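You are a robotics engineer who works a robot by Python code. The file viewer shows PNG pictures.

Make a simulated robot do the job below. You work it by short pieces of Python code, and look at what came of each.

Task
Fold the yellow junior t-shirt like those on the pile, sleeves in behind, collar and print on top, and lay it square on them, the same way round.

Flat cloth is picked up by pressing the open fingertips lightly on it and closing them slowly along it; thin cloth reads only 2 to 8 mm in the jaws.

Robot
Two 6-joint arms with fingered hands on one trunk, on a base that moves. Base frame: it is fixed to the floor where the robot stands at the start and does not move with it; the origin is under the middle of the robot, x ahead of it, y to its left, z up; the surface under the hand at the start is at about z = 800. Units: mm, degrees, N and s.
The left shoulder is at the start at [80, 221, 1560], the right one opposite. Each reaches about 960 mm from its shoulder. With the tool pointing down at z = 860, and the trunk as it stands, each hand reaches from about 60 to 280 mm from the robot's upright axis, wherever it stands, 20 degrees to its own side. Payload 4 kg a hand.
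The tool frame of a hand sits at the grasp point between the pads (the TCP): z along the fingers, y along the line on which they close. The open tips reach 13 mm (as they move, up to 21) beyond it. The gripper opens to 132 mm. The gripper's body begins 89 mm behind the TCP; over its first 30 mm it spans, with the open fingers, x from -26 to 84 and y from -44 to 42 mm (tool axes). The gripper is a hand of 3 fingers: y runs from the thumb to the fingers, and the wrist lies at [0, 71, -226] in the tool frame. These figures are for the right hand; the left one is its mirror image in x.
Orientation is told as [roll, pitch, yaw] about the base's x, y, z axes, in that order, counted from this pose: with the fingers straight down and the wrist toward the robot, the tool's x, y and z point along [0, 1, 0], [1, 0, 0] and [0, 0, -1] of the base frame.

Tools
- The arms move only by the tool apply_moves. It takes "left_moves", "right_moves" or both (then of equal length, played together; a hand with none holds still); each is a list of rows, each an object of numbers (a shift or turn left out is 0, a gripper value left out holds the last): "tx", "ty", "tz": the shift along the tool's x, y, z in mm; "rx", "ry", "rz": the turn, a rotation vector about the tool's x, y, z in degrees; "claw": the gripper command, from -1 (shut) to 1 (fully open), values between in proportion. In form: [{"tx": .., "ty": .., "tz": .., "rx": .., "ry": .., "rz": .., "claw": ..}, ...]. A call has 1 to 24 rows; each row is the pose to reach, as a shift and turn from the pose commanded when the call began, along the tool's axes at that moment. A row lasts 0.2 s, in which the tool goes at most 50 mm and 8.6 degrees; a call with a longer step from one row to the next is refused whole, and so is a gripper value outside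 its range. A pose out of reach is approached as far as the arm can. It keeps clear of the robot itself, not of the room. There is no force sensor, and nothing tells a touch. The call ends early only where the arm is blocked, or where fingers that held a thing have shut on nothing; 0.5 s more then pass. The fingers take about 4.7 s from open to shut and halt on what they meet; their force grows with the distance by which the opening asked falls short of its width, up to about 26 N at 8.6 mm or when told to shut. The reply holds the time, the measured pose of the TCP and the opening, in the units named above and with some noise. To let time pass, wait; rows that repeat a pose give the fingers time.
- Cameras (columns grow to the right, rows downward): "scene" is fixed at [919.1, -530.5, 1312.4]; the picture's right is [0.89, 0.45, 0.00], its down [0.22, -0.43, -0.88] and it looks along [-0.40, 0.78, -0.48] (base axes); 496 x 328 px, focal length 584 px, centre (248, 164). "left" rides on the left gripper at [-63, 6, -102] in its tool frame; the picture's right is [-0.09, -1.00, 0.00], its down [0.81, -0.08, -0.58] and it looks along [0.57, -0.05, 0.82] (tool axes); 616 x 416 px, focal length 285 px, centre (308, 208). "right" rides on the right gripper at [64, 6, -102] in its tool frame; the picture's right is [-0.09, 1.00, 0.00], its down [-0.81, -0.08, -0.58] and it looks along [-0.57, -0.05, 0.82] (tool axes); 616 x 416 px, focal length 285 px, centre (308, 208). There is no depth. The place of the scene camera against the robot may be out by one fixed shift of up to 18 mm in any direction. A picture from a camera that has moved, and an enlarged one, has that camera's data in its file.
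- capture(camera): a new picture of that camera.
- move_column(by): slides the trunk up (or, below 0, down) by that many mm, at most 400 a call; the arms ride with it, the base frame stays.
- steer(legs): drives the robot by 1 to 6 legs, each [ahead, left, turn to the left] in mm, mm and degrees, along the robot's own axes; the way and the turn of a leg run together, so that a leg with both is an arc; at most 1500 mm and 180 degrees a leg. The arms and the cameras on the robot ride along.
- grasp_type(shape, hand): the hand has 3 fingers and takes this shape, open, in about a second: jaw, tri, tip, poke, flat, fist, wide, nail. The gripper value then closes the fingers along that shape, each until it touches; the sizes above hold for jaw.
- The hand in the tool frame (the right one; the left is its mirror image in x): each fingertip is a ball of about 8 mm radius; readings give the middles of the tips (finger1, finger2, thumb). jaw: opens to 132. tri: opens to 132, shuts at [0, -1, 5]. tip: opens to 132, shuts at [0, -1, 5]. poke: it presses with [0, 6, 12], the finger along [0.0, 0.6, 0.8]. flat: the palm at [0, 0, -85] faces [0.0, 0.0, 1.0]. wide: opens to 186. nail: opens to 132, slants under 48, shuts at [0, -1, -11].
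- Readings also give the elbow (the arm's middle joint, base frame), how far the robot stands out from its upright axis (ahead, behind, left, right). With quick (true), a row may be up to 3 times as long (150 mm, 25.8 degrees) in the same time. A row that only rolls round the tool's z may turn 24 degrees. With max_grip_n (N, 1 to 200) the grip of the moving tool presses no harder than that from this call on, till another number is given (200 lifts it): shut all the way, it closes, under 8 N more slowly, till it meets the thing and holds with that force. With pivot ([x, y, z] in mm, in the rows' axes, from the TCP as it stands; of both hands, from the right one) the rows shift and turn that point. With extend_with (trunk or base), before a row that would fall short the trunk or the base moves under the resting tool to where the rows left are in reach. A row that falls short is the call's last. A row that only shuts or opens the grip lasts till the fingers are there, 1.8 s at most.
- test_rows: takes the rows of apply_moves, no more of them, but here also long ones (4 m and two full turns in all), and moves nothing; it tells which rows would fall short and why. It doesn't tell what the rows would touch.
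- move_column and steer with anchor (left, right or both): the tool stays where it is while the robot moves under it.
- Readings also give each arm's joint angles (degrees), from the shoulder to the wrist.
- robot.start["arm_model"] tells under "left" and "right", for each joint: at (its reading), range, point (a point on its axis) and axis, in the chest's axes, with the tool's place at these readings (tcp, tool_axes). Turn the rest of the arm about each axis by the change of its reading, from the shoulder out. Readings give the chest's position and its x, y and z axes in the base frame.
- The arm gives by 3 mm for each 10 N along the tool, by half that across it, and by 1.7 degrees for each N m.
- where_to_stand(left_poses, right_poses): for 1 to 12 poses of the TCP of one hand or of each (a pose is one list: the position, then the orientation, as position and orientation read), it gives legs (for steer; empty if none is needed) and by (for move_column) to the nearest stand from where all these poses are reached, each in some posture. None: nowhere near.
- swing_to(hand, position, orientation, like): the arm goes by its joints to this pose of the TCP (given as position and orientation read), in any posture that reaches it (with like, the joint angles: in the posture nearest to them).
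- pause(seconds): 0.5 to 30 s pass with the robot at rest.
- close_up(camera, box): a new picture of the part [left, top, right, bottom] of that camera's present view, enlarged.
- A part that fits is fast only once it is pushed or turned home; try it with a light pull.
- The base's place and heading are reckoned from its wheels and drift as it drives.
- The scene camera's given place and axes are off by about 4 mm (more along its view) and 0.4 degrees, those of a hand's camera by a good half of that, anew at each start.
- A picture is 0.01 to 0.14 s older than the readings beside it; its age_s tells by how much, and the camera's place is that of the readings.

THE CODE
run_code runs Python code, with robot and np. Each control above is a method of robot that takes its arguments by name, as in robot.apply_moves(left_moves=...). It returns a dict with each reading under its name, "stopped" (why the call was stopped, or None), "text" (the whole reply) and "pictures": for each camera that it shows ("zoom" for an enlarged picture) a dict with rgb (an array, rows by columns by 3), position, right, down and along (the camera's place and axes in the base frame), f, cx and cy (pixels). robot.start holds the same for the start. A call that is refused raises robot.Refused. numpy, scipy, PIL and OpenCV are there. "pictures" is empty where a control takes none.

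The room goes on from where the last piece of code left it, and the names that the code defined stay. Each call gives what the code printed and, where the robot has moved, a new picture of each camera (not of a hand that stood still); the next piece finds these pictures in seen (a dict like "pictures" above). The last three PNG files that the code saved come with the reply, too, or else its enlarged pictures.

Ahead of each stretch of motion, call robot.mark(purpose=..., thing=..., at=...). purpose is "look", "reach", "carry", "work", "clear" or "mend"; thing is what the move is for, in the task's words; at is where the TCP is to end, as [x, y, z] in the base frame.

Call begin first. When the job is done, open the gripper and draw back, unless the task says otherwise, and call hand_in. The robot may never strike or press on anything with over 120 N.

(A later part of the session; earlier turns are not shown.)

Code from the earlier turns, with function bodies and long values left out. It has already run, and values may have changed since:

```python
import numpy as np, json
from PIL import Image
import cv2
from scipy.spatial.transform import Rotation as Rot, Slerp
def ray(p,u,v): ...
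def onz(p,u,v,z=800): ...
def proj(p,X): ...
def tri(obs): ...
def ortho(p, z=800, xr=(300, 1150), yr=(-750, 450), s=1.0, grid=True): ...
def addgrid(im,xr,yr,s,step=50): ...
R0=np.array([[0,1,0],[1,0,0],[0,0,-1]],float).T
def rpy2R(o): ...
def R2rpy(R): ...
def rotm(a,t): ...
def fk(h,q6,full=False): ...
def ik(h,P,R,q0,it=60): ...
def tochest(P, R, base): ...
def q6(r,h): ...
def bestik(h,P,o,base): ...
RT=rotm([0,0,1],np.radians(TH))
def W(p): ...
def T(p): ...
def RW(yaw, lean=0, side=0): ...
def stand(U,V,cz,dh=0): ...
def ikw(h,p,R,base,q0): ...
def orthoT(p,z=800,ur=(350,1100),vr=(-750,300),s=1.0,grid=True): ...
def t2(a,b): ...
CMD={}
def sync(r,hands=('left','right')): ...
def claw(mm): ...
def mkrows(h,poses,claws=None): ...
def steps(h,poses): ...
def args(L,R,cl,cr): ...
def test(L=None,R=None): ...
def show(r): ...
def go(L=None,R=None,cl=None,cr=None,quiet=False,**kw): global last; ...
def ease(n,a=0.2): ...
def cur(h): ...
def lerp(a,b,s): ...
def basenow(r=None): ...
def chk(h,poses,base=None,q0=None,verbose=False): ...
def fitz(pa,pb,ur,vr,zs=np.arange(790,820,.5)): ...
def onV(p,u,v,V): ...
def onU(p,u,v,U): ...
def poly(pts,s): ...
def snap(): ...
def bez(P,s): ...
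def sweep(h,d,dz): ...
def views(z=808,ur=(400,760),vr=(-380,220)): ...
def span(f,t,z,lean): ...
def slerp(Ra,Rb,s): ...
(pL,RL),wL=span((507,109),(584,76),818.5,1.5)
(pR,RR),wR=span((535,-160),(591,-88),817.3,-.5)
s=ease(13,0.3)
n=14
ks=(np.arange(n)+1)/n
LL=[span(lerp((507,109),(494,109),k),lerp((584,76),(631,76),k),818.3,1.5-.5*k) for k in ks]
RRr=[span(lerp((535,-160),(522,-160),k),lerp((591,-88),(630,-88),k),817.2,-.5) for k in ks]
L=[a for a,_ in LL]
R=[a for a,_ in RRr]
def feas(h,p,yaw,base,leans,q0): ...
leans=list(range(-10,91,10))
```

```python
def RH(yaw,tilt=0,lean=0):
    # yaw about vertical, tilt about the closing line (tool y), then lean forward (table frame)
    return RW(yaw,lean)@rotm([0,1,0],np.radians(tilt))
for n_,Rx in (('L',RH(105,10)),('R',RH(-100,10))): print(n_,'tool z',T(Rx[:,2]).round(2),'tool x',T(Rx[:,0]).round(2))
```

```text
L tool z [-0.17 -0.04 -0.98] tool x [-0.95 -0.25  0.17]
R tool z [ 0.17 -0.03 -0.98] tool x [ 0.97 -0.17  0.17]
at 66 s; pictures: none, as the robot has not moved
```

```python
s=ease(20,0.2)
l0=cur('left');r0=cur('right')
sl=np.clip(s*1.25,0,1)
pl=bez([l0,l0+[0,0,90],[500,120,925],[474,128,900]],sl)
pr_=bez([r0,r0+[0,0,130],[640,0,950],[632,122,900]],s)
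kr=np.clip((s-.1)/.9,0,1);kl=np.clip((sl-.12)/.88,0,1)
L=list(zip(pl,slerp(CMD['left'][1],RH(108,-8),kl)))
R=list(zip(pr_,slerp(CMD['right'][1],RH(-100,-8),kr)))
chk('left',L);chk('right',R);test(L,R)
Lg=[([476,128,820],RH(108,-8))];Rg=[([625,125,820],RH(-100,-8))]
chk('left',Lg);chk('right',Rg)
print(robot.test_rows(**args(L[::2]+[L[-1]]+Lg,R[::2]+[R[-1]]+Rg,None,None))['text'])
```

```text
left max err 0.0 min [ -4. -13. 109.   7. -99. 107.] max [ 11.  -6. 129.  39. -63. 170.] end [ 11. -13. 129.  39. -99. 107.]
right max err 0.0 min [-35.   2.  58.   9. -83. 136.] max [-22.  40. 106.  33. -64. 168.] end [-35.  40.  58.  33. -74. 136.]
left max step [15.6  5.2]
right max step [23.3  3.3]
every row is in reach
left fingertips at the last pose, as now bent (base frame): [[438.0, 250.0, 896.0], [416.0, 240.0, 893.0], [484.0, 123.0, 895.0]]
right fingertips at the last pose, as now bent (base frame): [[618.0, 134.0, 893.0], [594.0, 134.0, 896.0], [613.0, 264.0, 897.0]]
left max err 0.0 min [ 11. -16. 118.  39. -88.  98.] max [ 11. -16. 118.  39. -88.  98.] end [ 11. -16. 118.  39. -88.  98.]
right max err 0.0 min [-36.  41.  42.  37. -61. 127.] max [-36.  41.  42.  37. -61. 127.] end [-36.  41.  42.  37. -61. 127.]
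every row is in reach
left fingertips at the last pose, as now bent (base frame): [[440.0, 250.0, 816.0], [418.0, 240.0, 813.0], [486.0, 124.0, 815.0]]
right fingertips at the last pose, as now bent (base frame): [[611.0, 136.0, 813.0], [587.0, 136.0, 816.0], [605.0, 266.0, 817.0]]
at 66 s; pictures: scene
```

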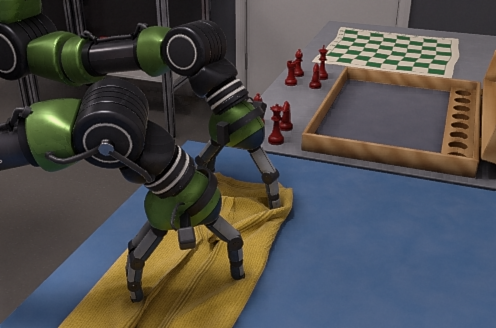

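```python
robot.mark(purpose='reach',thing='yellow junior t-shirt, the two shoulder corners',at=W([625,125,820]).round().tolist())
kk=np.clip((np.arange(20)-2)/16,0,1)
r=go(L,R,list(121+(42-121)*kk),list(114+(42-114)*kk))
P8=views(ur=(400,720),vr=(-100,220))
```

```text
t 71.3 stopped None chest z 1380.9
  left [473.7 128.  900.4] cmd [474. 128. 900.] [-7.9, 0.2, 115.3] w 41.2 [[-11.1, 28.1, 4.7], [11.6, 29.7, 5.8], [0.1, -30.0, 4.5]] [10.4, -13.4, 0.0, 129.6, 39.2, -99.2, 107.6]
  right [629.4 121.1 900.8] cmd [632. 122. 900.] [-8.1, -0.1, -92.9] w 41.9 [[12.2, 28.8, 5.6], [-12.1, 28.8, 5.5], [0.3, -30.1, 4.1]] [-35.3, 38.7, 0.0, 59.9, 33.3, -74.8, 136.1]
at 71 s; pictures: scene, right, left, b.png, c.png
```

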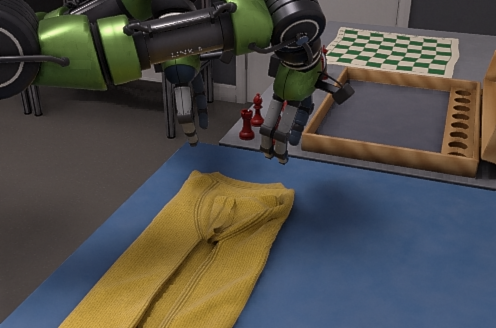

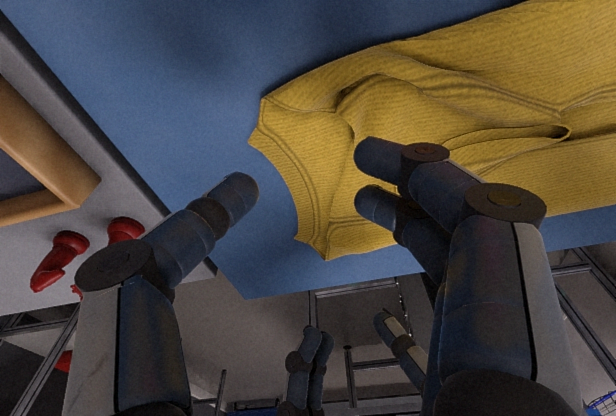

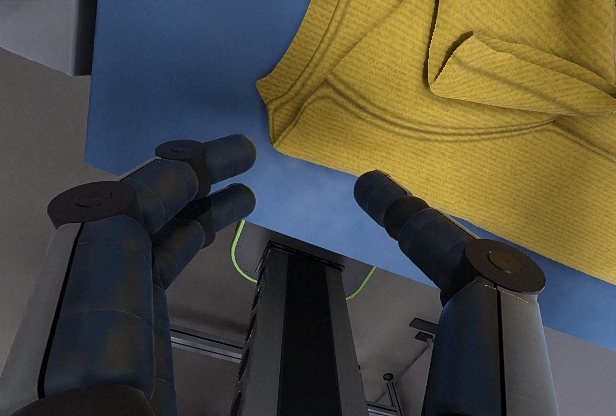

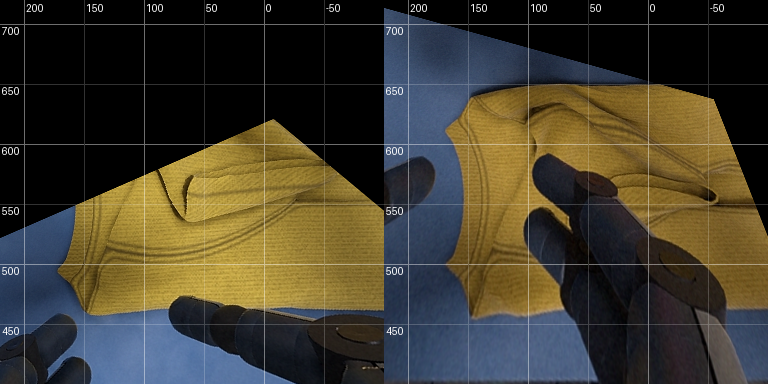

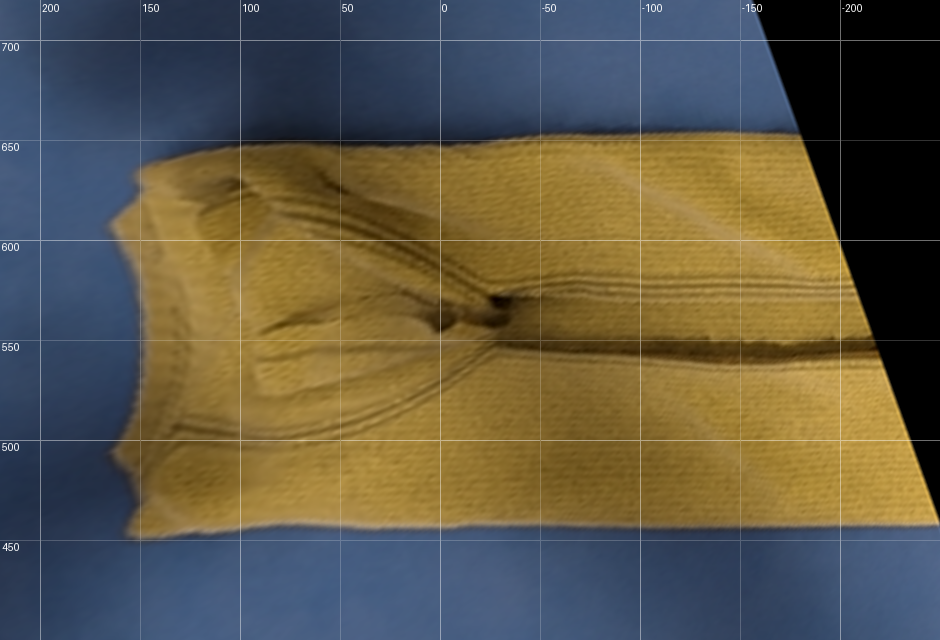

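```python
a=robot.close_up(camera='right',box=[230,20,490,196])['pictures']['zoom']
b=robot.close_up(camera='left',box=[230,20,490,196])['pictures']['zoom']
Image.fromarray(np.hstack([a['rgb'],b['rgb']])).save('a.png')
Image.fromarray(np.vstack([orthoT(a,808,(570,680),(20,190),5),orthoT(b,808,(430,540),(20,190),5)])).save('b.png')
c=robot.close_up(camera='scene',box=[170,160,310,252])['pictures']['zoom']
Image.fromarray(c['rgb']).resize((992,656),Image.LANCZOS).save('c.png')
```

```text
at 71 s; pictures: a.png, b.png, c.png
```

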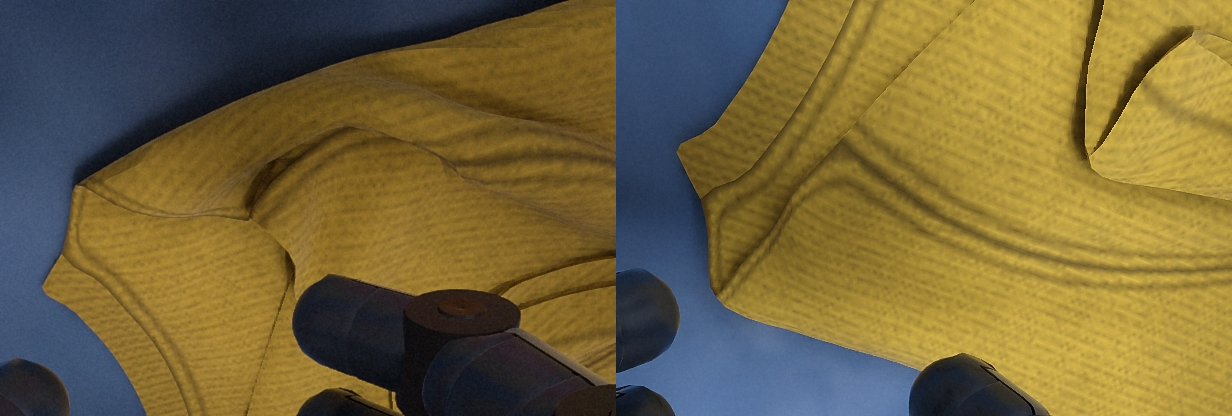

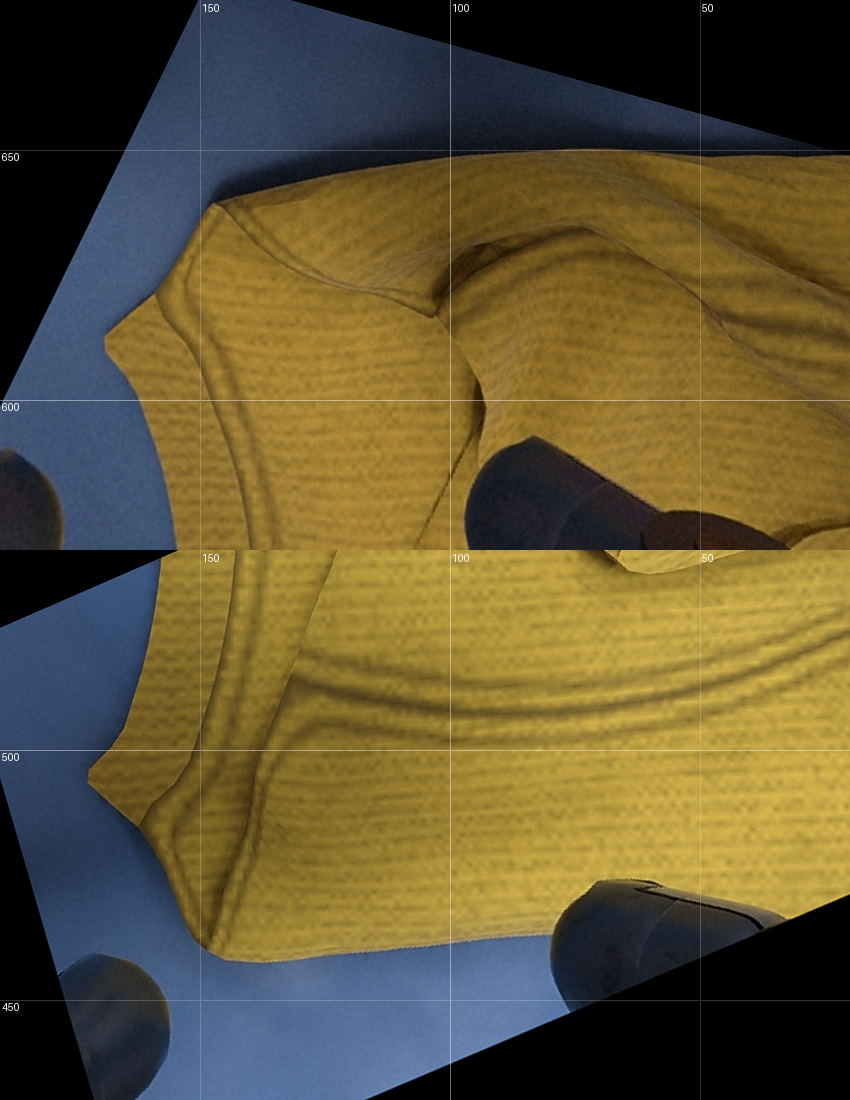

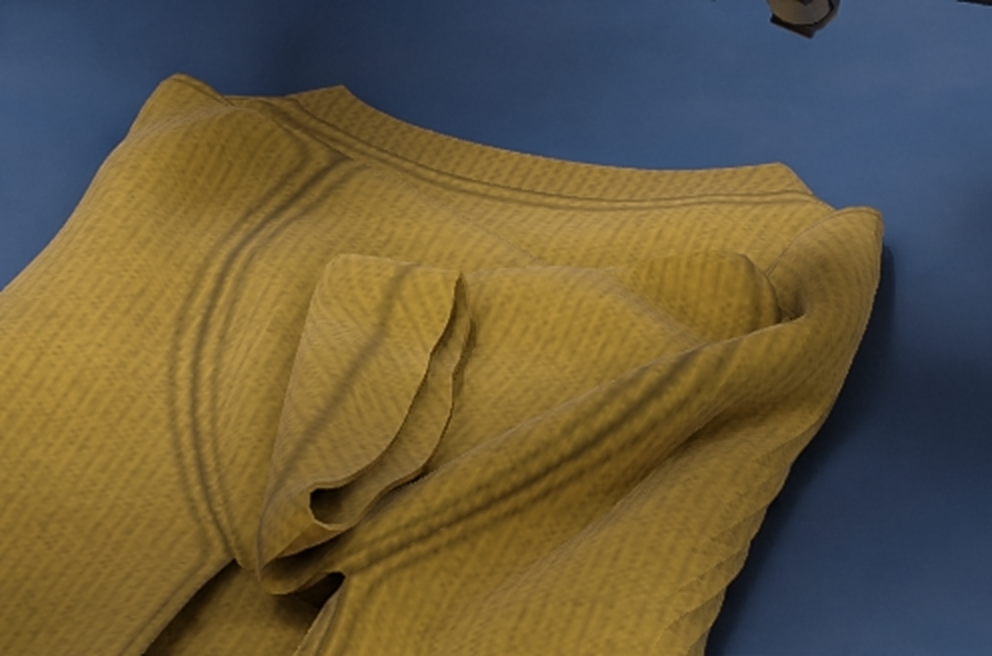

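```python
RLg=RW(102.5)@rotm([0,1,0],np.radians(-7))
RRg=RW(-98.5,0,-3)@rotm([0,1,0],np.radians(-3))
pL=np.array([475.5,133,817.0]);pR=np.array([633.5,132,816.5])
s=ease(8,0.35)
L=list(zip(bez([cur('left'),pL+[0,0,45],pL],s),slerp(CMD['left'][1],RLg,s*1.3)))
R=list(zip(bez([cur('right'),pR+[0,0,45],pR],s),slerp(CMD['right'][1],RRg,s*1.3)))
test(L,R)
r=go(L,R,39,39)
a=robot.close_up(camera='right',box=[180,90,440,266])
b=robot.close_up(camera='left',box=[180,90,440,266])
```

```text
left max step [16.2  1.4]
right max step [16.4  1.6]
every row is in reach
left fingertips at the last pose, as now bent (base frame): [[458.0, 220.0, 814.0], [435.0, 213.0, 810.0], [466.0, 162.0, 813.0]]
right fingertips at the last pose, as now bent (base frame): [[621.0, 179.0, 813.0], [597.0, 179.0, 814.0], [611.0, 238.0, 812.0]]
t 73.5 stopped None chest z 1380.9
  left [475.2 131.9 817.7] cmd [475.5 133.  817. ] [-6.9, 0.1, 109.6] w 38.9 [[-11.9, 26.9, 5.4], [12.2, 27.6, 4.8], [-0.3, -28.9, 3.9]] [11.7, -14.2, 0.0, 116.3, 40.1, -93.3, 93.9]
  right [631.5 130.6 817.9] cmd [633.5 132.  816.5] [-2.6, -3.1, -91.6] w 39.8 [[12.5, 27.1, 4.8], [-11.9, 27.3, 4.9], [0.3, -29.1, 3.6]] [-38.0, 41.1, 0.0, 42.5, 30.3, -60.0, 127.7]
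at 73 s; pictures: scene, right, left, 093_zoom.png, 094_zoom.png
```

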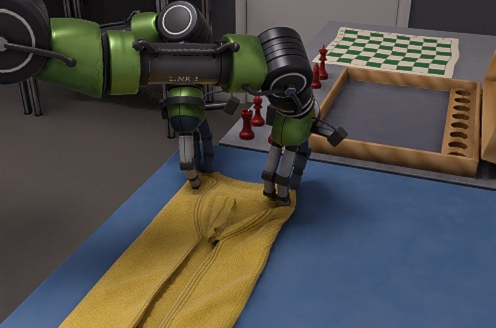

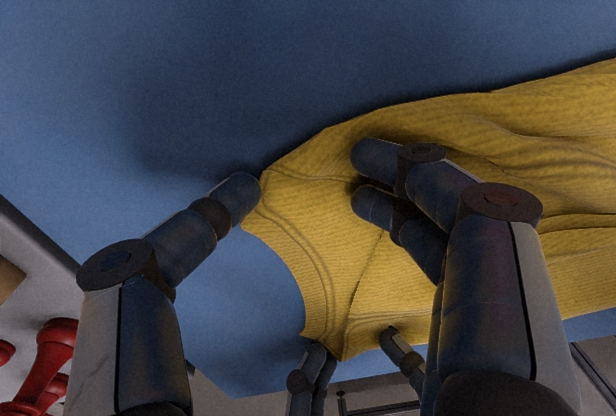

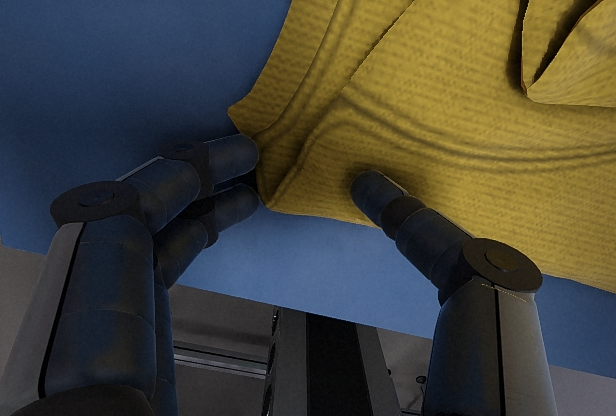

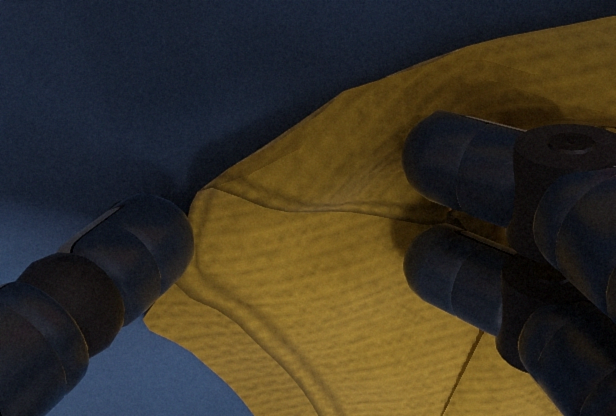

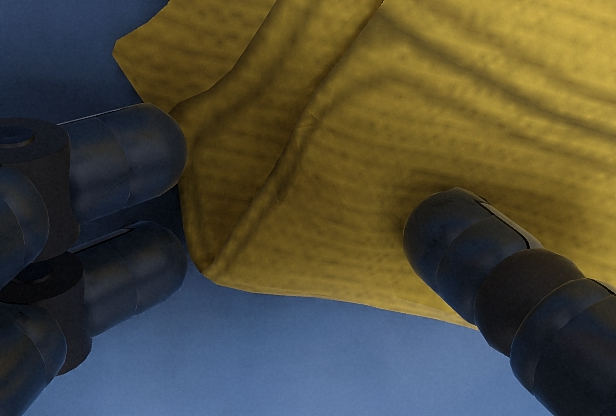

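```python
robot.mark(purpose='work',thing='yellow junior t-shirt, pinch the shoulder corners',at=W([634,112,815]).round().tolist())
n=9;ks=(np.arange(n)+1)/n
L=[(p+[0,0,-1.5*min(1,3*k)],RLg) for p,k in zip(sweep('left',-20,-1.5),ks)]
R=[(p+[4*k,0,-1.2*min(1,3*k)],RRg) for p,k in zip(sweep('right',20,-1.3),ks)]
cl=list(39*(1-ks))
r=go(L+[L[-1]]*2,R+[R[-1]]*2,[39]+cl+[0],[39]+cl+[0])
a=robot.close_up(camera='right',box=[200,100,420,249])
b=robot.close_up(camera='left',box=[200,100,420,249])
```

```text
t 76.3 stopped None chest z 1380.9
  left [479.1 113.  815.3] cmd [479.8 113.5 814. ] [-6.9, 0.1, 109.7] w 9.8 [[-12.3, 6.6, 2.3], [12.3, 8.0, 2.3], [0.4, -4.6, 0.1]] [7.9, -14.1, 0.0, 115.8, 39.3, -90.5, 96.6]
  right [632.8 111.4 815.8] cmd [634.5 112.2 814. ] [-2.6, -3.0, -91.6] w 9.2 [[11.5, 7.6, 2.8], [-11.9, 6.6, 3.8], [0.2, -4.7, -1.1]] [-36.5, 38.3, 0.0, 47.3, 30.4, -62.4, 127.3]
at 76 s; pictures: scene, right, left, 097_zoom.png, 098_zoom.png
```

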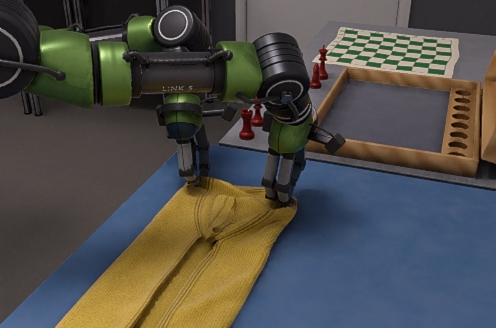

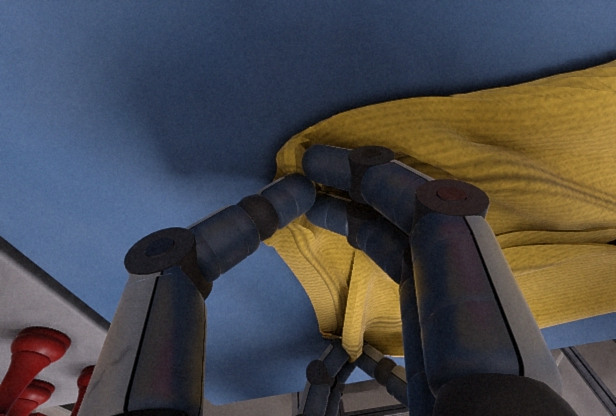

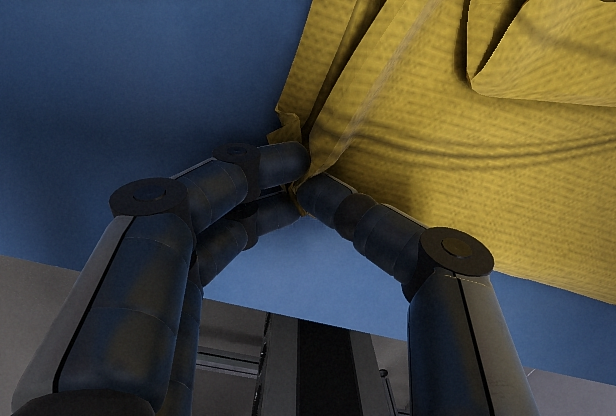

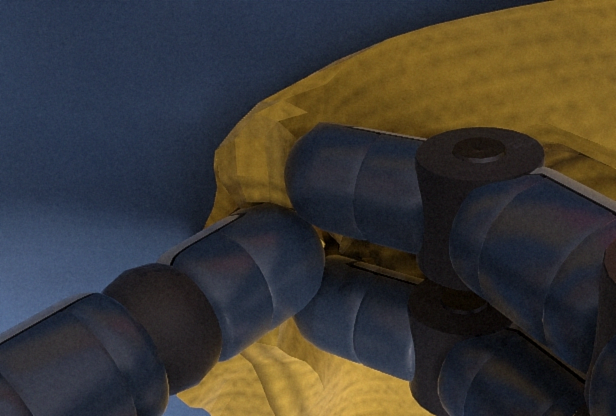

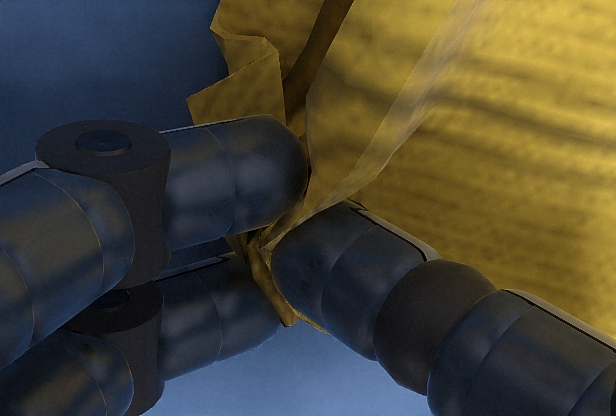

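```python
robot.mark(purpose='carry',thing='yellow junior t-shirt, by the shoulders to the pile',at=W([715,-470,1320]).round().tolist())
s=ease(6,0.35)
L=[(lerp(cur('left'),[479.8,108,855],k),RLg) for k in s]
R=[(lerp(cur('right'),[634.5,107,855],k),RRg) for k in s]
r=go(L,R)
a=robot.close_up(camera='right',box=[200,100,420,249])
b=robot.close_up(camera='left',box=[200,100,420,249])
```

```text
t 77.9 stopped None chest z 1381.0
  left [479.3 107.1 855.5] cmd [479.8 108.  855. ] [-6.9, 0.1, 109.6] w 9.5 [[-11.8, 6.3, 3.1], [12.3, 8.0, 2.3], [0.4, -4.6, 0.1]] [6.7, -13.3, 0.0, 121.9, 39.3, -95.2, 101.9]
  right [632.7 106.1 855.2] cmd [634.5 107.  855. ] [-2.7, -3.1, -91.6] w 6.9 [[11.5, 7.6, 2.8], [-12.7, 4.6, 2.9], [-0.3, -4.7, 0.4]] [-36.1, 36.4, 0.0, 57.3, 28.8, -69.7, 131.4]
at 78 s; pictures: scene, right, left, 101_zoom.png, 102_zoom.png
```

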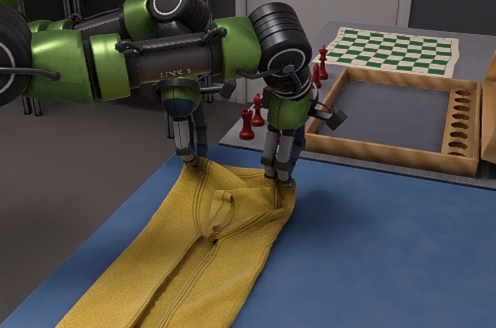

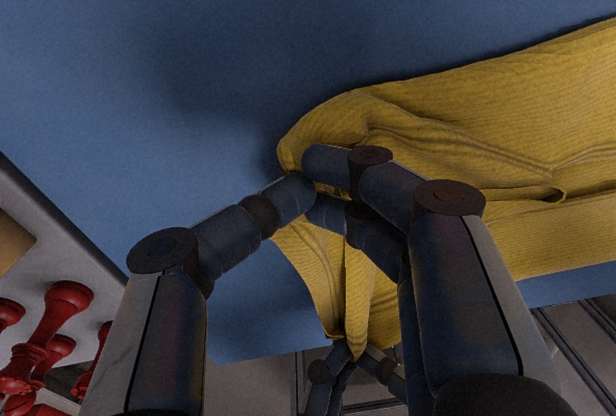

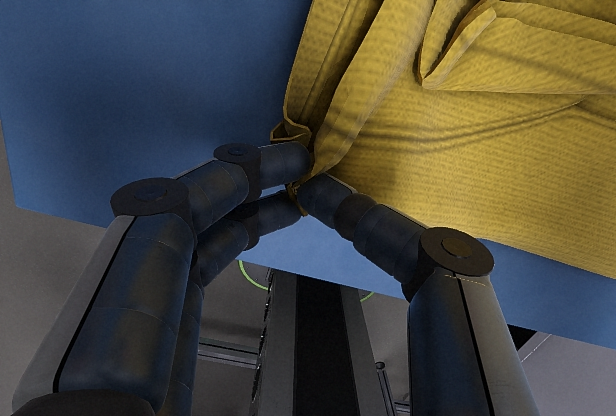

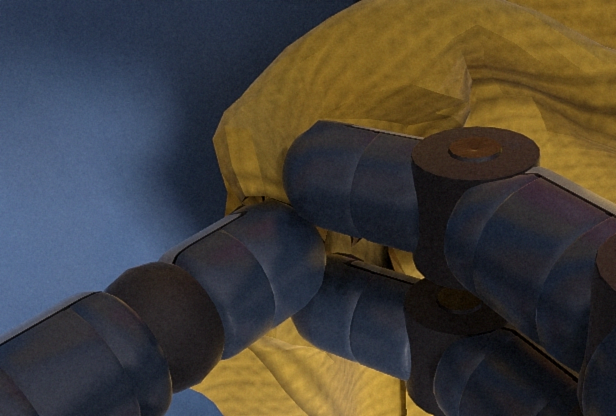

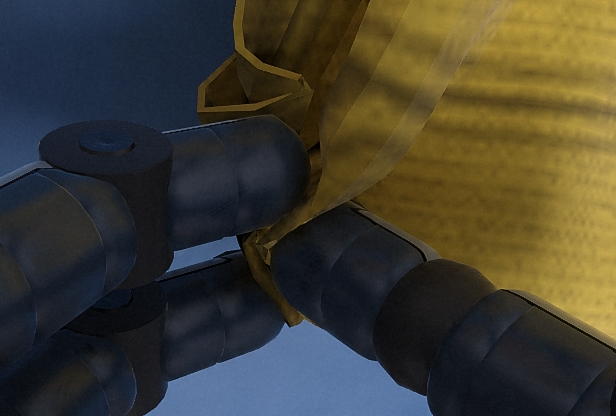

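```python
a=robot.close_up(camera='scene',box=[240,155,330,215])['pictures']['zoom']
b=robot.close_up(camera='right',box=[260,140,370,214])['pictures']['zoom']
c=robot.close_up(camera='right',box=[290,300,410,381])['pictures']['zoom']
def gam(i,g=.6): return (255*(i/255.)**g).astype('u1')
Image.fromarray(gam(a['rgb'])).resize((992,656),Image.LANCZOS).save('a.png')
Image.fromarray(gam(b['rgb'])).resize((1232,832),Image.LANCZOS).save('b.png')
Image.fromarray(gam(c['rgb'])).save('c.png')
```

```text
at 81 s; pictures: a.png, b.png, c.png
```

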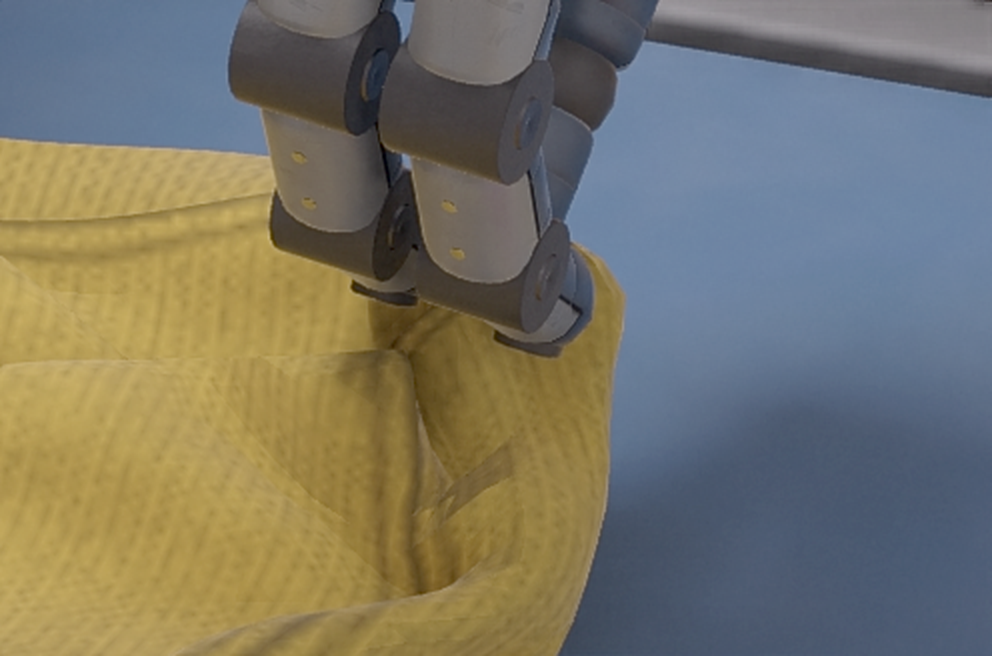

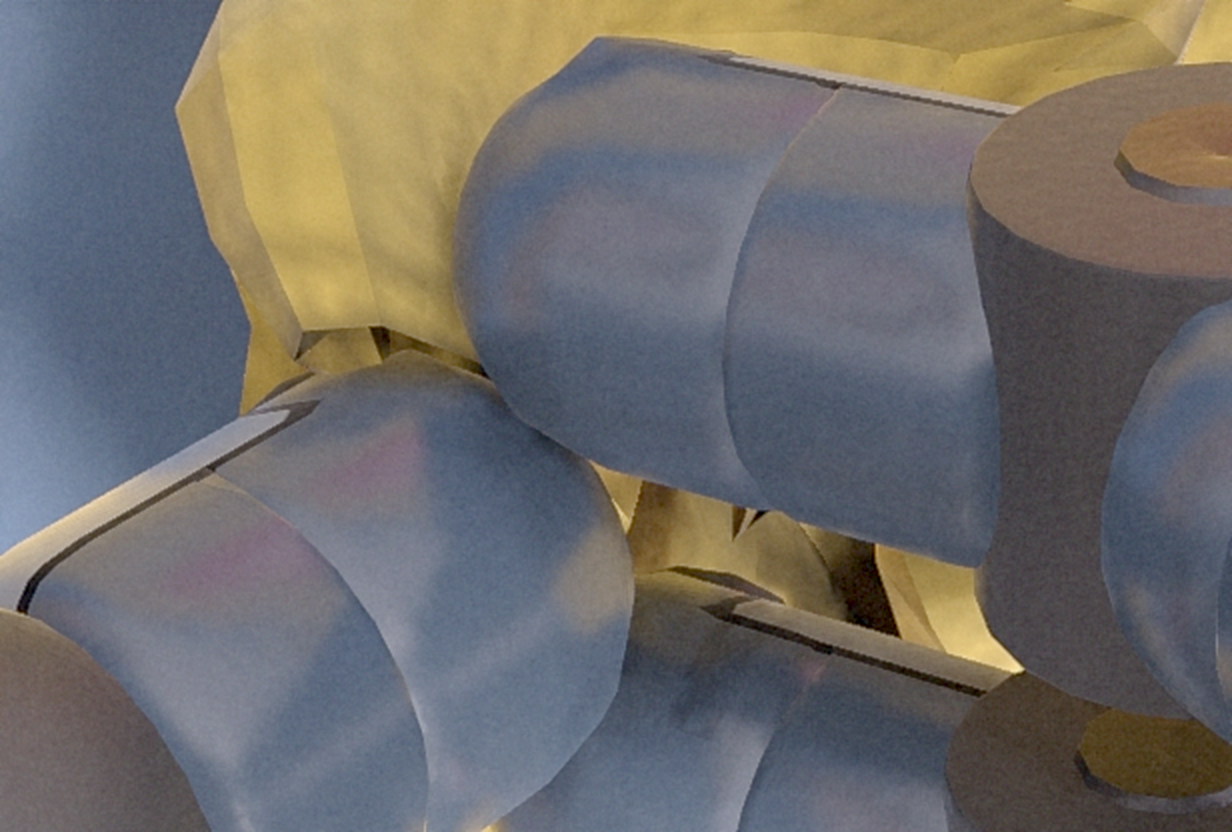

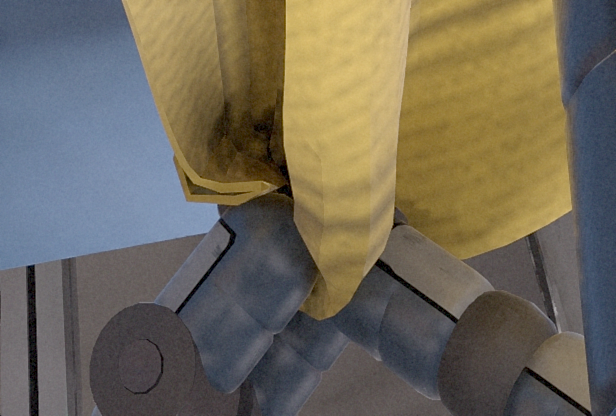

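```python
robot.mark(purpose='mend',thing='yellow junior t-shirt, grip the far shoulder corner anew',at=W([636,112,816]).round().tolist())
s=ease(5,0.35)
L=[(lerp(cur('left'),[479.8,114,825],k),RLg) for k in s]
R=[(lerp(cur('right'),[635.5,114,826],k),RRg) for k in s]
L+=[L[-1]]*9
R+=[([635.5,114+1.0*i,826+1.6*i],RRg) for i in range(1,10)]
r=go(L,R,None,[0]*5+[48*i/9 for i in range(1,10)])
a=robot.close_up(camera='right',box=[200,60,460,236])['pictures']['zoom']
c=robot.close_up(camera='scene',box=[220,160,330,233])['pictures']['zoom']
Image.fromarray(np.hstack([gam(a['rgb']),cv2.resize(gam(c['rgb']),(629,416))])).save('a.png')
Image.fromarray(gam(orthoT(a,808,(570,680),(20,190),5))).save('b.png')
```

```text
t 83.9 stopped None chest z 1381.0
  left [479.3 113.1 825.6] cmd [479.8 114.  825. ] [-6.9, 0.1, 109.7] w 9.5 [[-11.8, 6.3, 3.1], [12.3, 8.0, 2.3], [0.4, -4.6, 0.1]] [7.9, -14.0, 0.0, 117.4, 39.3, -91.9, 97.7]
  right [633.8 121.7 840.6] cmd [635.5 123.  840.4] [-2.7, -3.1, -91.6] w 47.0 [[11.4, 31.2, 5.9], [-11.5, 31.4, 5.3], [0.4, -32.9, 3.5]] [-37.3, 39.0, 0.0, 50.2, 29.3, -65.3, 130.1]
at 84 s; pictures: scene, right, left, a.png, b.png
```

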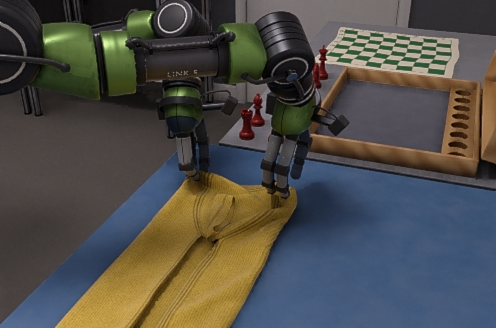

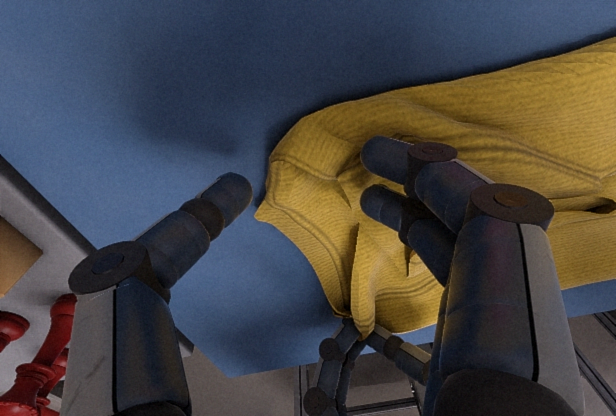

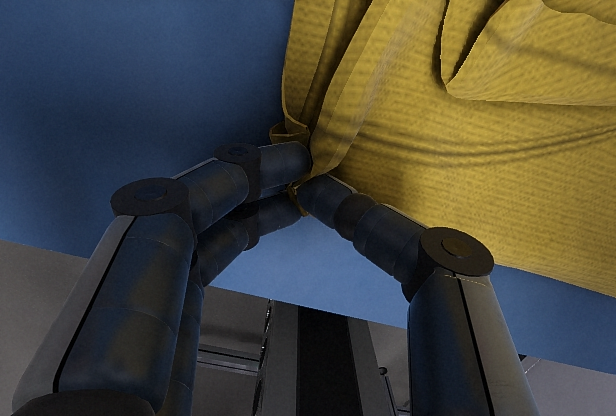

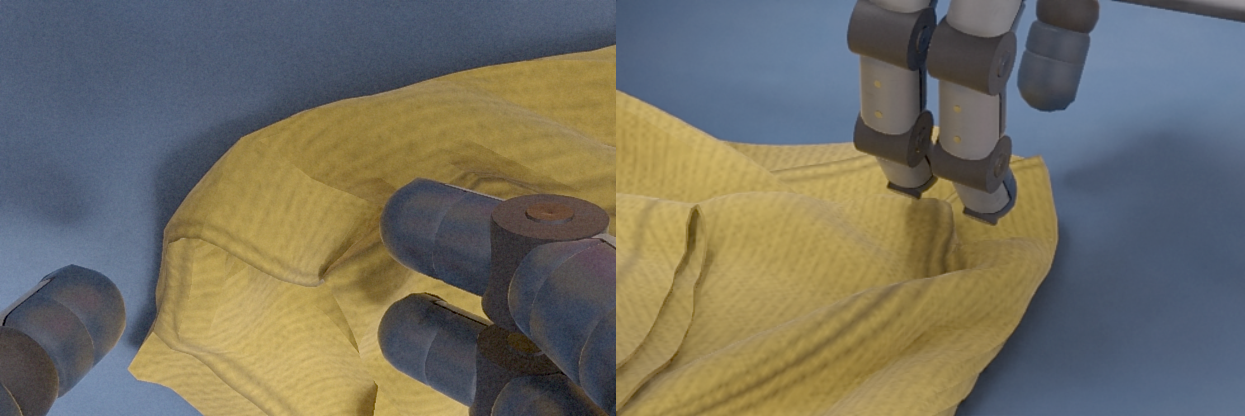

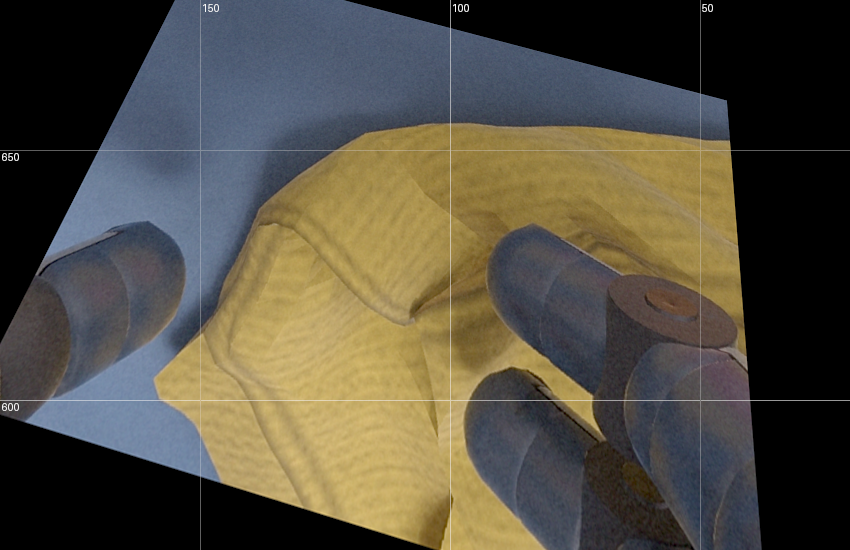

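```python
RRg=RW(-97,0,-8)@rotm([0,1,0],np.radians(-2))
pR=np.array([637.5,109.5,818.0])
s=ease(8,0.35)
R=list(zip(bez([cur('right'),pR+[0,0,24],pR+[0,0,16],pR],s),slerp(CMD['right'][1],RRg,s*1.5)))
test(None,R)
r=go(None,R,None,33)
a=robot.close_up(camera='right',box=[200,100,420,249])['pictures']['zoom']
Image.fromarray(gam(a['rgb'])).save('a.png')
```

```text
right max step [6.3 1.6]
every row is in reach
right fingertips at the last pose, as now bent (base frame): [[629.0, 154.0, 818.0], [605.0, 154.0, 818.0], [617.0, 218.0, 810.0]]
t 85.9 stopped None chest z 1381.0
  left [479.3 113.1 825.7] cmd [479.8 114.  825. ] [-6.9, 0.1, 109.7] w 9.5 [[-11.8, 6.3, 3.1], [12.3, 8.0, 2.3], [0.4, -4.6, 0.1]] [7.9, -14.0, 0.0, 117.4, 39.3, -91.9, 97.7]
  right [635.4 109.1 820.4] cmd [637.5 109.5 818. ] [-1.0, -7.9, -89.8] w 32.6 [[11.9, 24.3, 4.5], [-12.0, 25.4, 5.3], [-0.1, -26.0, 3.0]] [-37.9, 40.8, 0.0, 44.4, 25.5, -64.2, 128.1]
at 86 s; pictures: scene, right, a.png
```

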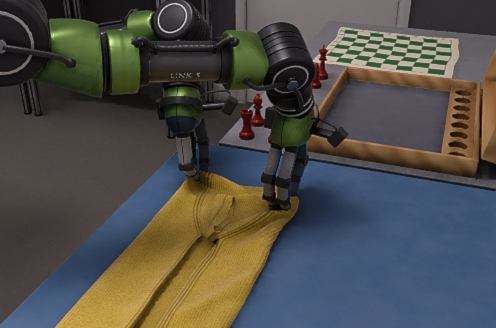

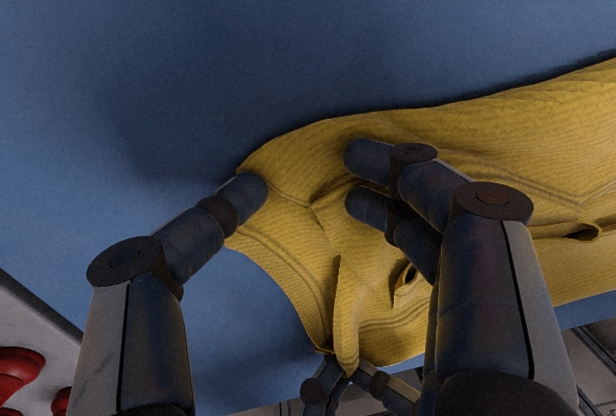

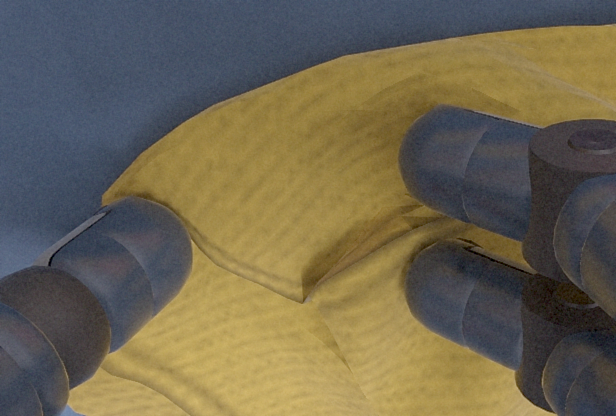

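```python
n=8;ks=(np.arange(n)+1)/n
R=[(pR+[1.5*k,4*k,-4.0*k],RRg) for k in ks]
cl=list(33*(1-ks))
r=go(None,R+[R[-1]]*2,None,cl+[0,0])
a=robot.close_up(camera='right',box=[230,120,390,228])['pictures']['zoom']
Image.fromarray(gam(a['rgb'])).save('a.png')
```

```text
t 88.7 stopped None chest z 1381.0
  left [479.1 113.  825.7] cmd [479.8 114.  825. ] [-6.9, 0.1, 109.7] w 9.5 [[-11.8, 6.3, 3.1], [12.3, 8.0, 2.3], [0.4, -4.6, 0.1]] [7.9, -14.0, 0.0, 117.4, 39.3, -91.9, 97.7]
  right [636.8 112.4 815.7] cmd [639.  113.5 814. ] [-1.0, -8.0, -89.8] w 8.3 [[11.5, 8.0, 3.0], [-11.6, 7.3, 1.9], [-0.3, -5.3, -0.8]] [-38.0, 42.1, 0.0, 41.1, 25.7, -62.4, 127.4]
at 89 s; pictures: scene, right, a.png
```

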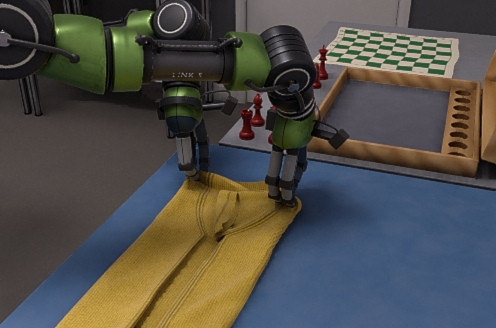

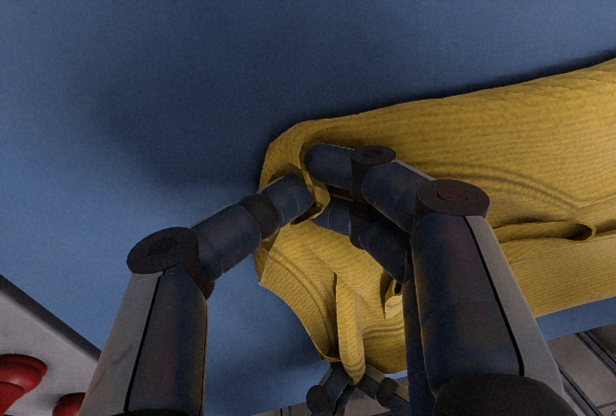

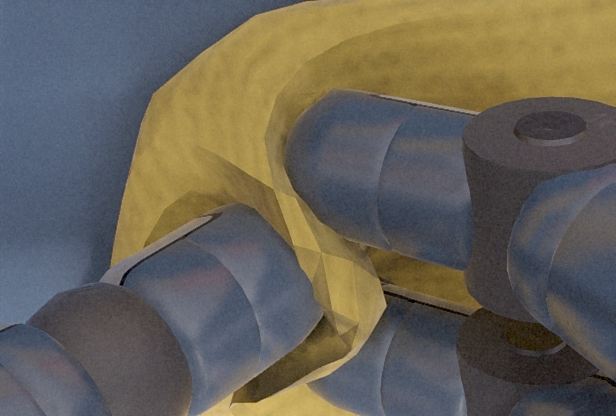

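```python
Rz=lambda a:rotm([0,0,1],np.radians(a))
def hand(c,phi,sep,lam,yaw0,tilt,sgn,dz=0):
    # c centre between the pinches, phi turn of the strip, lam lean about the line between the pinches; sgn -1 left, +1 right
    p=np.asarray(c,float)+Rz(phi)@[sgn*sep/2,0,0]+[0,0,dz]
    R=RT@Rz(phi)@rotm([1,0,0],np.radians(lam))@Rz(yaw0)@R0@rotm([0,1,0],np.radians(tilt))
    return p,R
def sm(t,a,b): 
    x=np.clip((np.asarray(t,float)-a)/(b-a),0,1);return x*x*(3-2*x)
def liftpath(ts,lamL=80,lamR=60,yR=-72):
    L=[];R=[]
    for t in ts:
        c=[559+(690-559)*sm(t,.3,.95),114+(-231-114)*t,818+(1335-818)*t]
        phi=-90*sm(t,.42,1);sep=159+9*sm(t,0,.2)
        L.append(hand(c,phi,sep,lamL*sm(t,.3,.92),102.5,-7,-1))
        R.append(hand(c,phi,sep,-8+(lamR+8)*sm(t,.3,.92),-97+(yR+97)*sm(t,.4,1),-2-5*sm(t,0,.5),1))
    return L,R
ts=np.linspace(0,1,21)
L,R=liftpath(ts)
for cz in (1460,1500):
    b=stand(71,-86,cz);chk('left',L,b,verbose=(cz==1460));chk('right',R,b,verbose=(cz==1460))
```

```text
left max err 60.8 min [ -44.  -15.  102.  -26. -115.   28.] max [  8.  29. 130.  40. -81. 134.] end [ -36.   29.  123.  -12. -110.   28.]
[[   8.  -14.  102.   40.  -81.   88.    0.]
 [   5.  -15.  107.   39.  -82.   93.    0.]
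 [   2.  -15.  112.   38.  -83.   99.    0.]
 [  -2.  -15.  116.   37.  -85.  104.    0.]
 [  -5.  -15.  120.   36.  -86.  109.    0.]
 [  -9.  -13.  124.   34.  -88.  115.    0.]
 [ -12.  -12.  127.   33.  -90.  120.    0.]
 [ -17.   -9.  129.   30.  -93.  125.    0.]
 [ -22.   -4.  130.   24.  -98.  131.    0.]
 [ -28.    3.  128.   17. -105.  134.    0.]
 [ -33.    9.  125.   11. -113.  132.    0.]
 [ -37.   15.  122.    4. -115.  124.   27.]
 [ -40.   19.  119.   -5. -115.  112.   53.]
 [ -43.   20.  119.  -14. -115.   96.   61.]
 [ -44.   20.  119.  -22. -115.   80.   47.]
 [ -44.   19.  121.  -26. -115.   65.   18.]
 [ -42.   18.  124.  -26. -112.   52.    0.]
 [ -39.   18.  125.  -22. -107.   41.    0.]
 [ -37.   20.  125.  -16. -105.   34.    0.]
 [ -35.   24.  125.  -12. -107.   29.    0.]
 [ -36.   29.  123.  -12. -110.   28.    0.]]
right max err 598.5 min [ -38.   11.    2.   27. -115. -172.] max [ 11.  66. 139.  91. -39. 113.] end [  11.   17.  139.   31.  -62. -172.]
[[ -38.   55.    2.   34.  -39.  113.   25.]
 [ -37.   55.    5.   35.  -43.  112.    0.]
 [ -27.   66.   22.   91. -115. -156.  599.]
 [ -33.   59.   13.   32.  -54. -172.  275.]
 [ -32.   46.   41.   28.  -69. -172.  242.]
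 [ -31.   43.   51.   27.  -77. -172.  233.]
 [ -29.   41.   59.   28.  -83. -172.  226.]
 [ -27.   40.   65.   30.  -88. -172.  223.]
 [ -24.   39.   70.   34.  -92. -172.  223.]
 [ -20.   39.   73.   40.  -94. -172.  224.]
 [ -15.   38.   78.   47.  -95. -172.  219.]
 [  -9.   36.   84.   53.  -94. -172.  211.]
 [  -3.   33.   91.   59.  -90. -172.  201.]
 [   2.   29.   99.   63.  -84. -172.  194.]
 [   6.   24.  107.   64.  -77. -172.  188.]
 [   9.   19.  116.   62.  -69. -172.  184.]
 [  10.   15.  124.   57.  -62. -172.  179.]
 [  10.   12.  130.   49.  -57. -172.  168.]
 [   9.   11.  135.   40.  -55. -172.  151.]
 [   9.   13.  138.   33.  -58. -172.  133.]
 [  11.   17.  139.   31.  -62. -172.  123.]]
left max err 25.9 min [ -44.  -15.   95.  -25. -115.   29.] max [  8.  24. 125.  41. -76. 132.] end [ -36.   24.  123.  -11. -104.   29.]
right max err 526.4 min [ -38.    7.    2.   28. -115. -172.] max [ 11.  65. 138.  75. -36. 114.] end [  11.   11.  138.   34.  -56. -172.]
at 89 s; pictures: none, as the robot has not moved
```

```python
def pathC(ts,c0,c1,lamL=78,lamR=60,yR=-72,sep=168):
    L=[];R=[]
    for t in ts:
        c=[c0[0]+(c1[0]-c0[0])*sm(t,0,.8),c0[1]+(c1[1]-c0[1])*t,c0[2]+(c1[2]-c0[2])*t]
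        phi=-90*sm(t,.1,1)
        L.append(hand(c,phi,sep,lamL*sm(t,.3,1),102.5,-7,-1))
        R.append(hand(c,phi,sep,lamR*sm(t,.3,1),-97+(yR+97)*sm(t,.15,1),-7,1))
    return L,R
ts=np.linspace(0,1,21)
for cz,c0 in ((1481,[565,10,1060]),(1521,[565,10,1100])):
    L,R=pathC(ts,c0,[700,-231,1335]);b=stand(71,-86,cz)
    chk('left',L,b,q0=[-15,0,125,30,-85,120],verbose=True);chk('right',R,b,q0=[-27,30,70,28,-80,130],verbose=True)
```

```text
left max err 125.1 min [ -35.   -6.  116.  -10. -115.   29.] max [ -12.   33.  134.   42. -101.  134.] end [ -35.   28.  121.  -10. -109.   29.]
[[ -12.   -6.  133.   34. -101.  127.    0.]
 [ -14.   -4.  134.   33. -102.  130.    0.]
 [ -16.   -1.  134.   32. -103.  132.    0.]
 [ -18.    2.  134.   32. -105.  134.    0.]
 [ -18.    5.  133.   34. -108.  134.    0.]
 [ -18.    9.  131.   36. -111.  133.    0.]
 [ -18.   12.  129.   39. -114.  132.    0.]
 [ -18.   17.  126.   42. -115.  129.   15.]
 [ -18.   21.  122.   42. -115.  125.   40.]
 [ -20.   26.  119.   41. -115.  119.   68.]
 [ -22.   29.  117.   36. -115.  111.   94.]
 [ -24.   32.  116.   29. -115.  100.  115.]
 [ -26.   33.  116.   20. -115.   86.  125.]
 [ -29.   33.  117.   10. -115.   72.  120.]
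 [ -31.   32.  118.    1. -115.   59.   99.]
 [ -32.   30.  119.   -4. -115.   49.   68.]
 [ -32.   28.  120.   -7. -115.   41.   35.]
 [ -33.   27.  121.   -8. -115.   35.    4.]
 [ -33.   26.  122.   -9. -111.   31.    0.]
 [ -34.   26.  122.   -9. -109.   29.    0.]
 [ -35.   28.  121.  -10. -109.   29.    0.]]
right max err 0.0 min [ -25.   11.   78.   32. -102.  133.] max [ 10.  38. 136.  43. -54. 154.] end [ 10.  13. 136.  33. -55. 152.]
[[ -25.   34.   78.   37.  -92.  133.    0.]
 [ -24.   34.   81.   37.  -95.  133.    0.]
 [ -23.   34.   82.   38.  -97.  134.    0.]
 [ -21.   35.   83.   38.  -99.  134.    0.]
 [ -20.   36.   84.   38. -100.  136.    0.]
 [ -18.   37.   85.   38. -101.  137.    0.]
 [ -16.   38.   86.   37. -102.  140.    0.]
 [ -13.   38.   87.   38. -102.  142.    0.]
 [ -10.   38.   89.   39. -101.  145.    0.]
 [  -7.   37.   92.   40.  -99.  147.    0.]
 [  -4.   36.   97.   42.  -96.  150.    0.]
 [  -1.   33.  102.   43.  -91.  152.    0.]
 [   2.   30.  107.   43.  -87.  153.    0.]
 [   4.   27.  113.   43.  -81.  154.    0.]
 [   5.   23.  118.   41.  -75.  154.    0.]
 [   6.   19.  123.   39.  -69.  154.    0.]
 [   7.   16.  128.   37.  -63.  153.    0.]
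 [   7.   13.  131.   35.  -59.  152.    0.]
 [   7.   11.  134.   33.  -55.  152.    0.]
 [   8.   11.  135.   32.  -54.  151.    0.]
 [  10.   13.  136.   33.  -55.  152.    0.]]
left max err 104.5 min [ -35.   -6.  115.  -10. -115.   30.] max [ -12.   30.  134.   41. -101.  134.] end [ -35.   23.  120.  -10. -103.   30.]
[[ -12.   -6.  133.   34. -101.  127.    0.]
 [ -14.   -4.  134.   33. -102.  129.    0.]
 [ -16.   -2.  134.   32. -103.  132.    0.]
 [ -18.    1.  133.   32. -104.  134.    0.]
 [ -18.    4.  132.   33. -107.  134.    0.]
 [ -18.    7.  130.   36. -109.  132.    0.]
 [ -18.   11.  128.   39. -112.  130.    0.]
 [ -18.   15.  125.   41. -115.  127.    6.]
 [ -19.   19.  122.   41. -115.  123.   30.]
 [ -20.   23.  119.   39. -115.  117.   56.]
 [ -22.   27.  116.   34. -115.  108.   80.]
 [ -24.   29.  115.   27. -115.   97.   98.]
 [ -27.   30.  115.   18. -115.   85.  104.]
 [ -29.   30.  116.    9. -115.   71.   97.]
 [ -31.   28.  117.    1. -115.   59.   74.]
 [ -32.   26.  118.   -4. -115.   49.   43.]
 [ -32.   24.  119.   -7. -115.   42.    9.]
 [ -33.   22.  120.   -8. -111.   36.    0.]
 [ -33.   22.  121.   -9. -106.   32.    0.]
 [ -34.   22.  121.   -9. -103.   30.    0.]
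 [ -35.   23.  120.  -10. -103.   30.    0.]]
right max err 0.0 min [ -25.    6.   78.   35. -101.  133.] max [ 10.  37. 134.  44. -48. 151.] end [ 10.   7. 134.  36. -49. 146.]
[[ -25.   34.   78.   37.  -92.  133.    0.]
 [ -24.   34.   80.   37.  -95.  133.    0.]
 [ -23.   34.   82.   38.  -97.  133.    0.]
 [ -21.   35.   83.   38.  -98.  134.    0.]
 [ -20.   35.   83.   38.  -99.  135.    0.]
 [ -18.   36.   84.   38. -100.  137.    0.]
 [ -16.   37.   85.   37. -101.  139.    0.]
 [ -13.   37.   86.   37. -100.  141.    0.]
 [ -10.   37.   88.   38.  -99.  143.    0.]
 [  -7.   36.   92.   40.  -97.  146.    0.]
 [  -4.   34.   96.   42.  -94.  148.    0.]
 [  -1.   31.  101.   43.  -89.  150.    0.]
 [   2.   28.  106.   44.  -84.  151.    0.]
 [   4.   24.  112.   43.  -78.  151.    0.]
 [   5.   20.  117.   42.  -72.  151.    0.]
 [   6.   16.  122.   41.  -65.  150.    0.]
 [   7.   12.  126.   39.  -59.  149.    0.]
 [   7.    9.  129.   37.  -54.  148.    0.]
 [   7.    7.  131.   36.  -50.  147.    0.]
 [   8.    6.  133.   35.  -48.  146.    0.]
 [  10.    7.  134.   36.  -49.  146.    0.]]
at 89 s; pictures: none, as the robot has not moved
```

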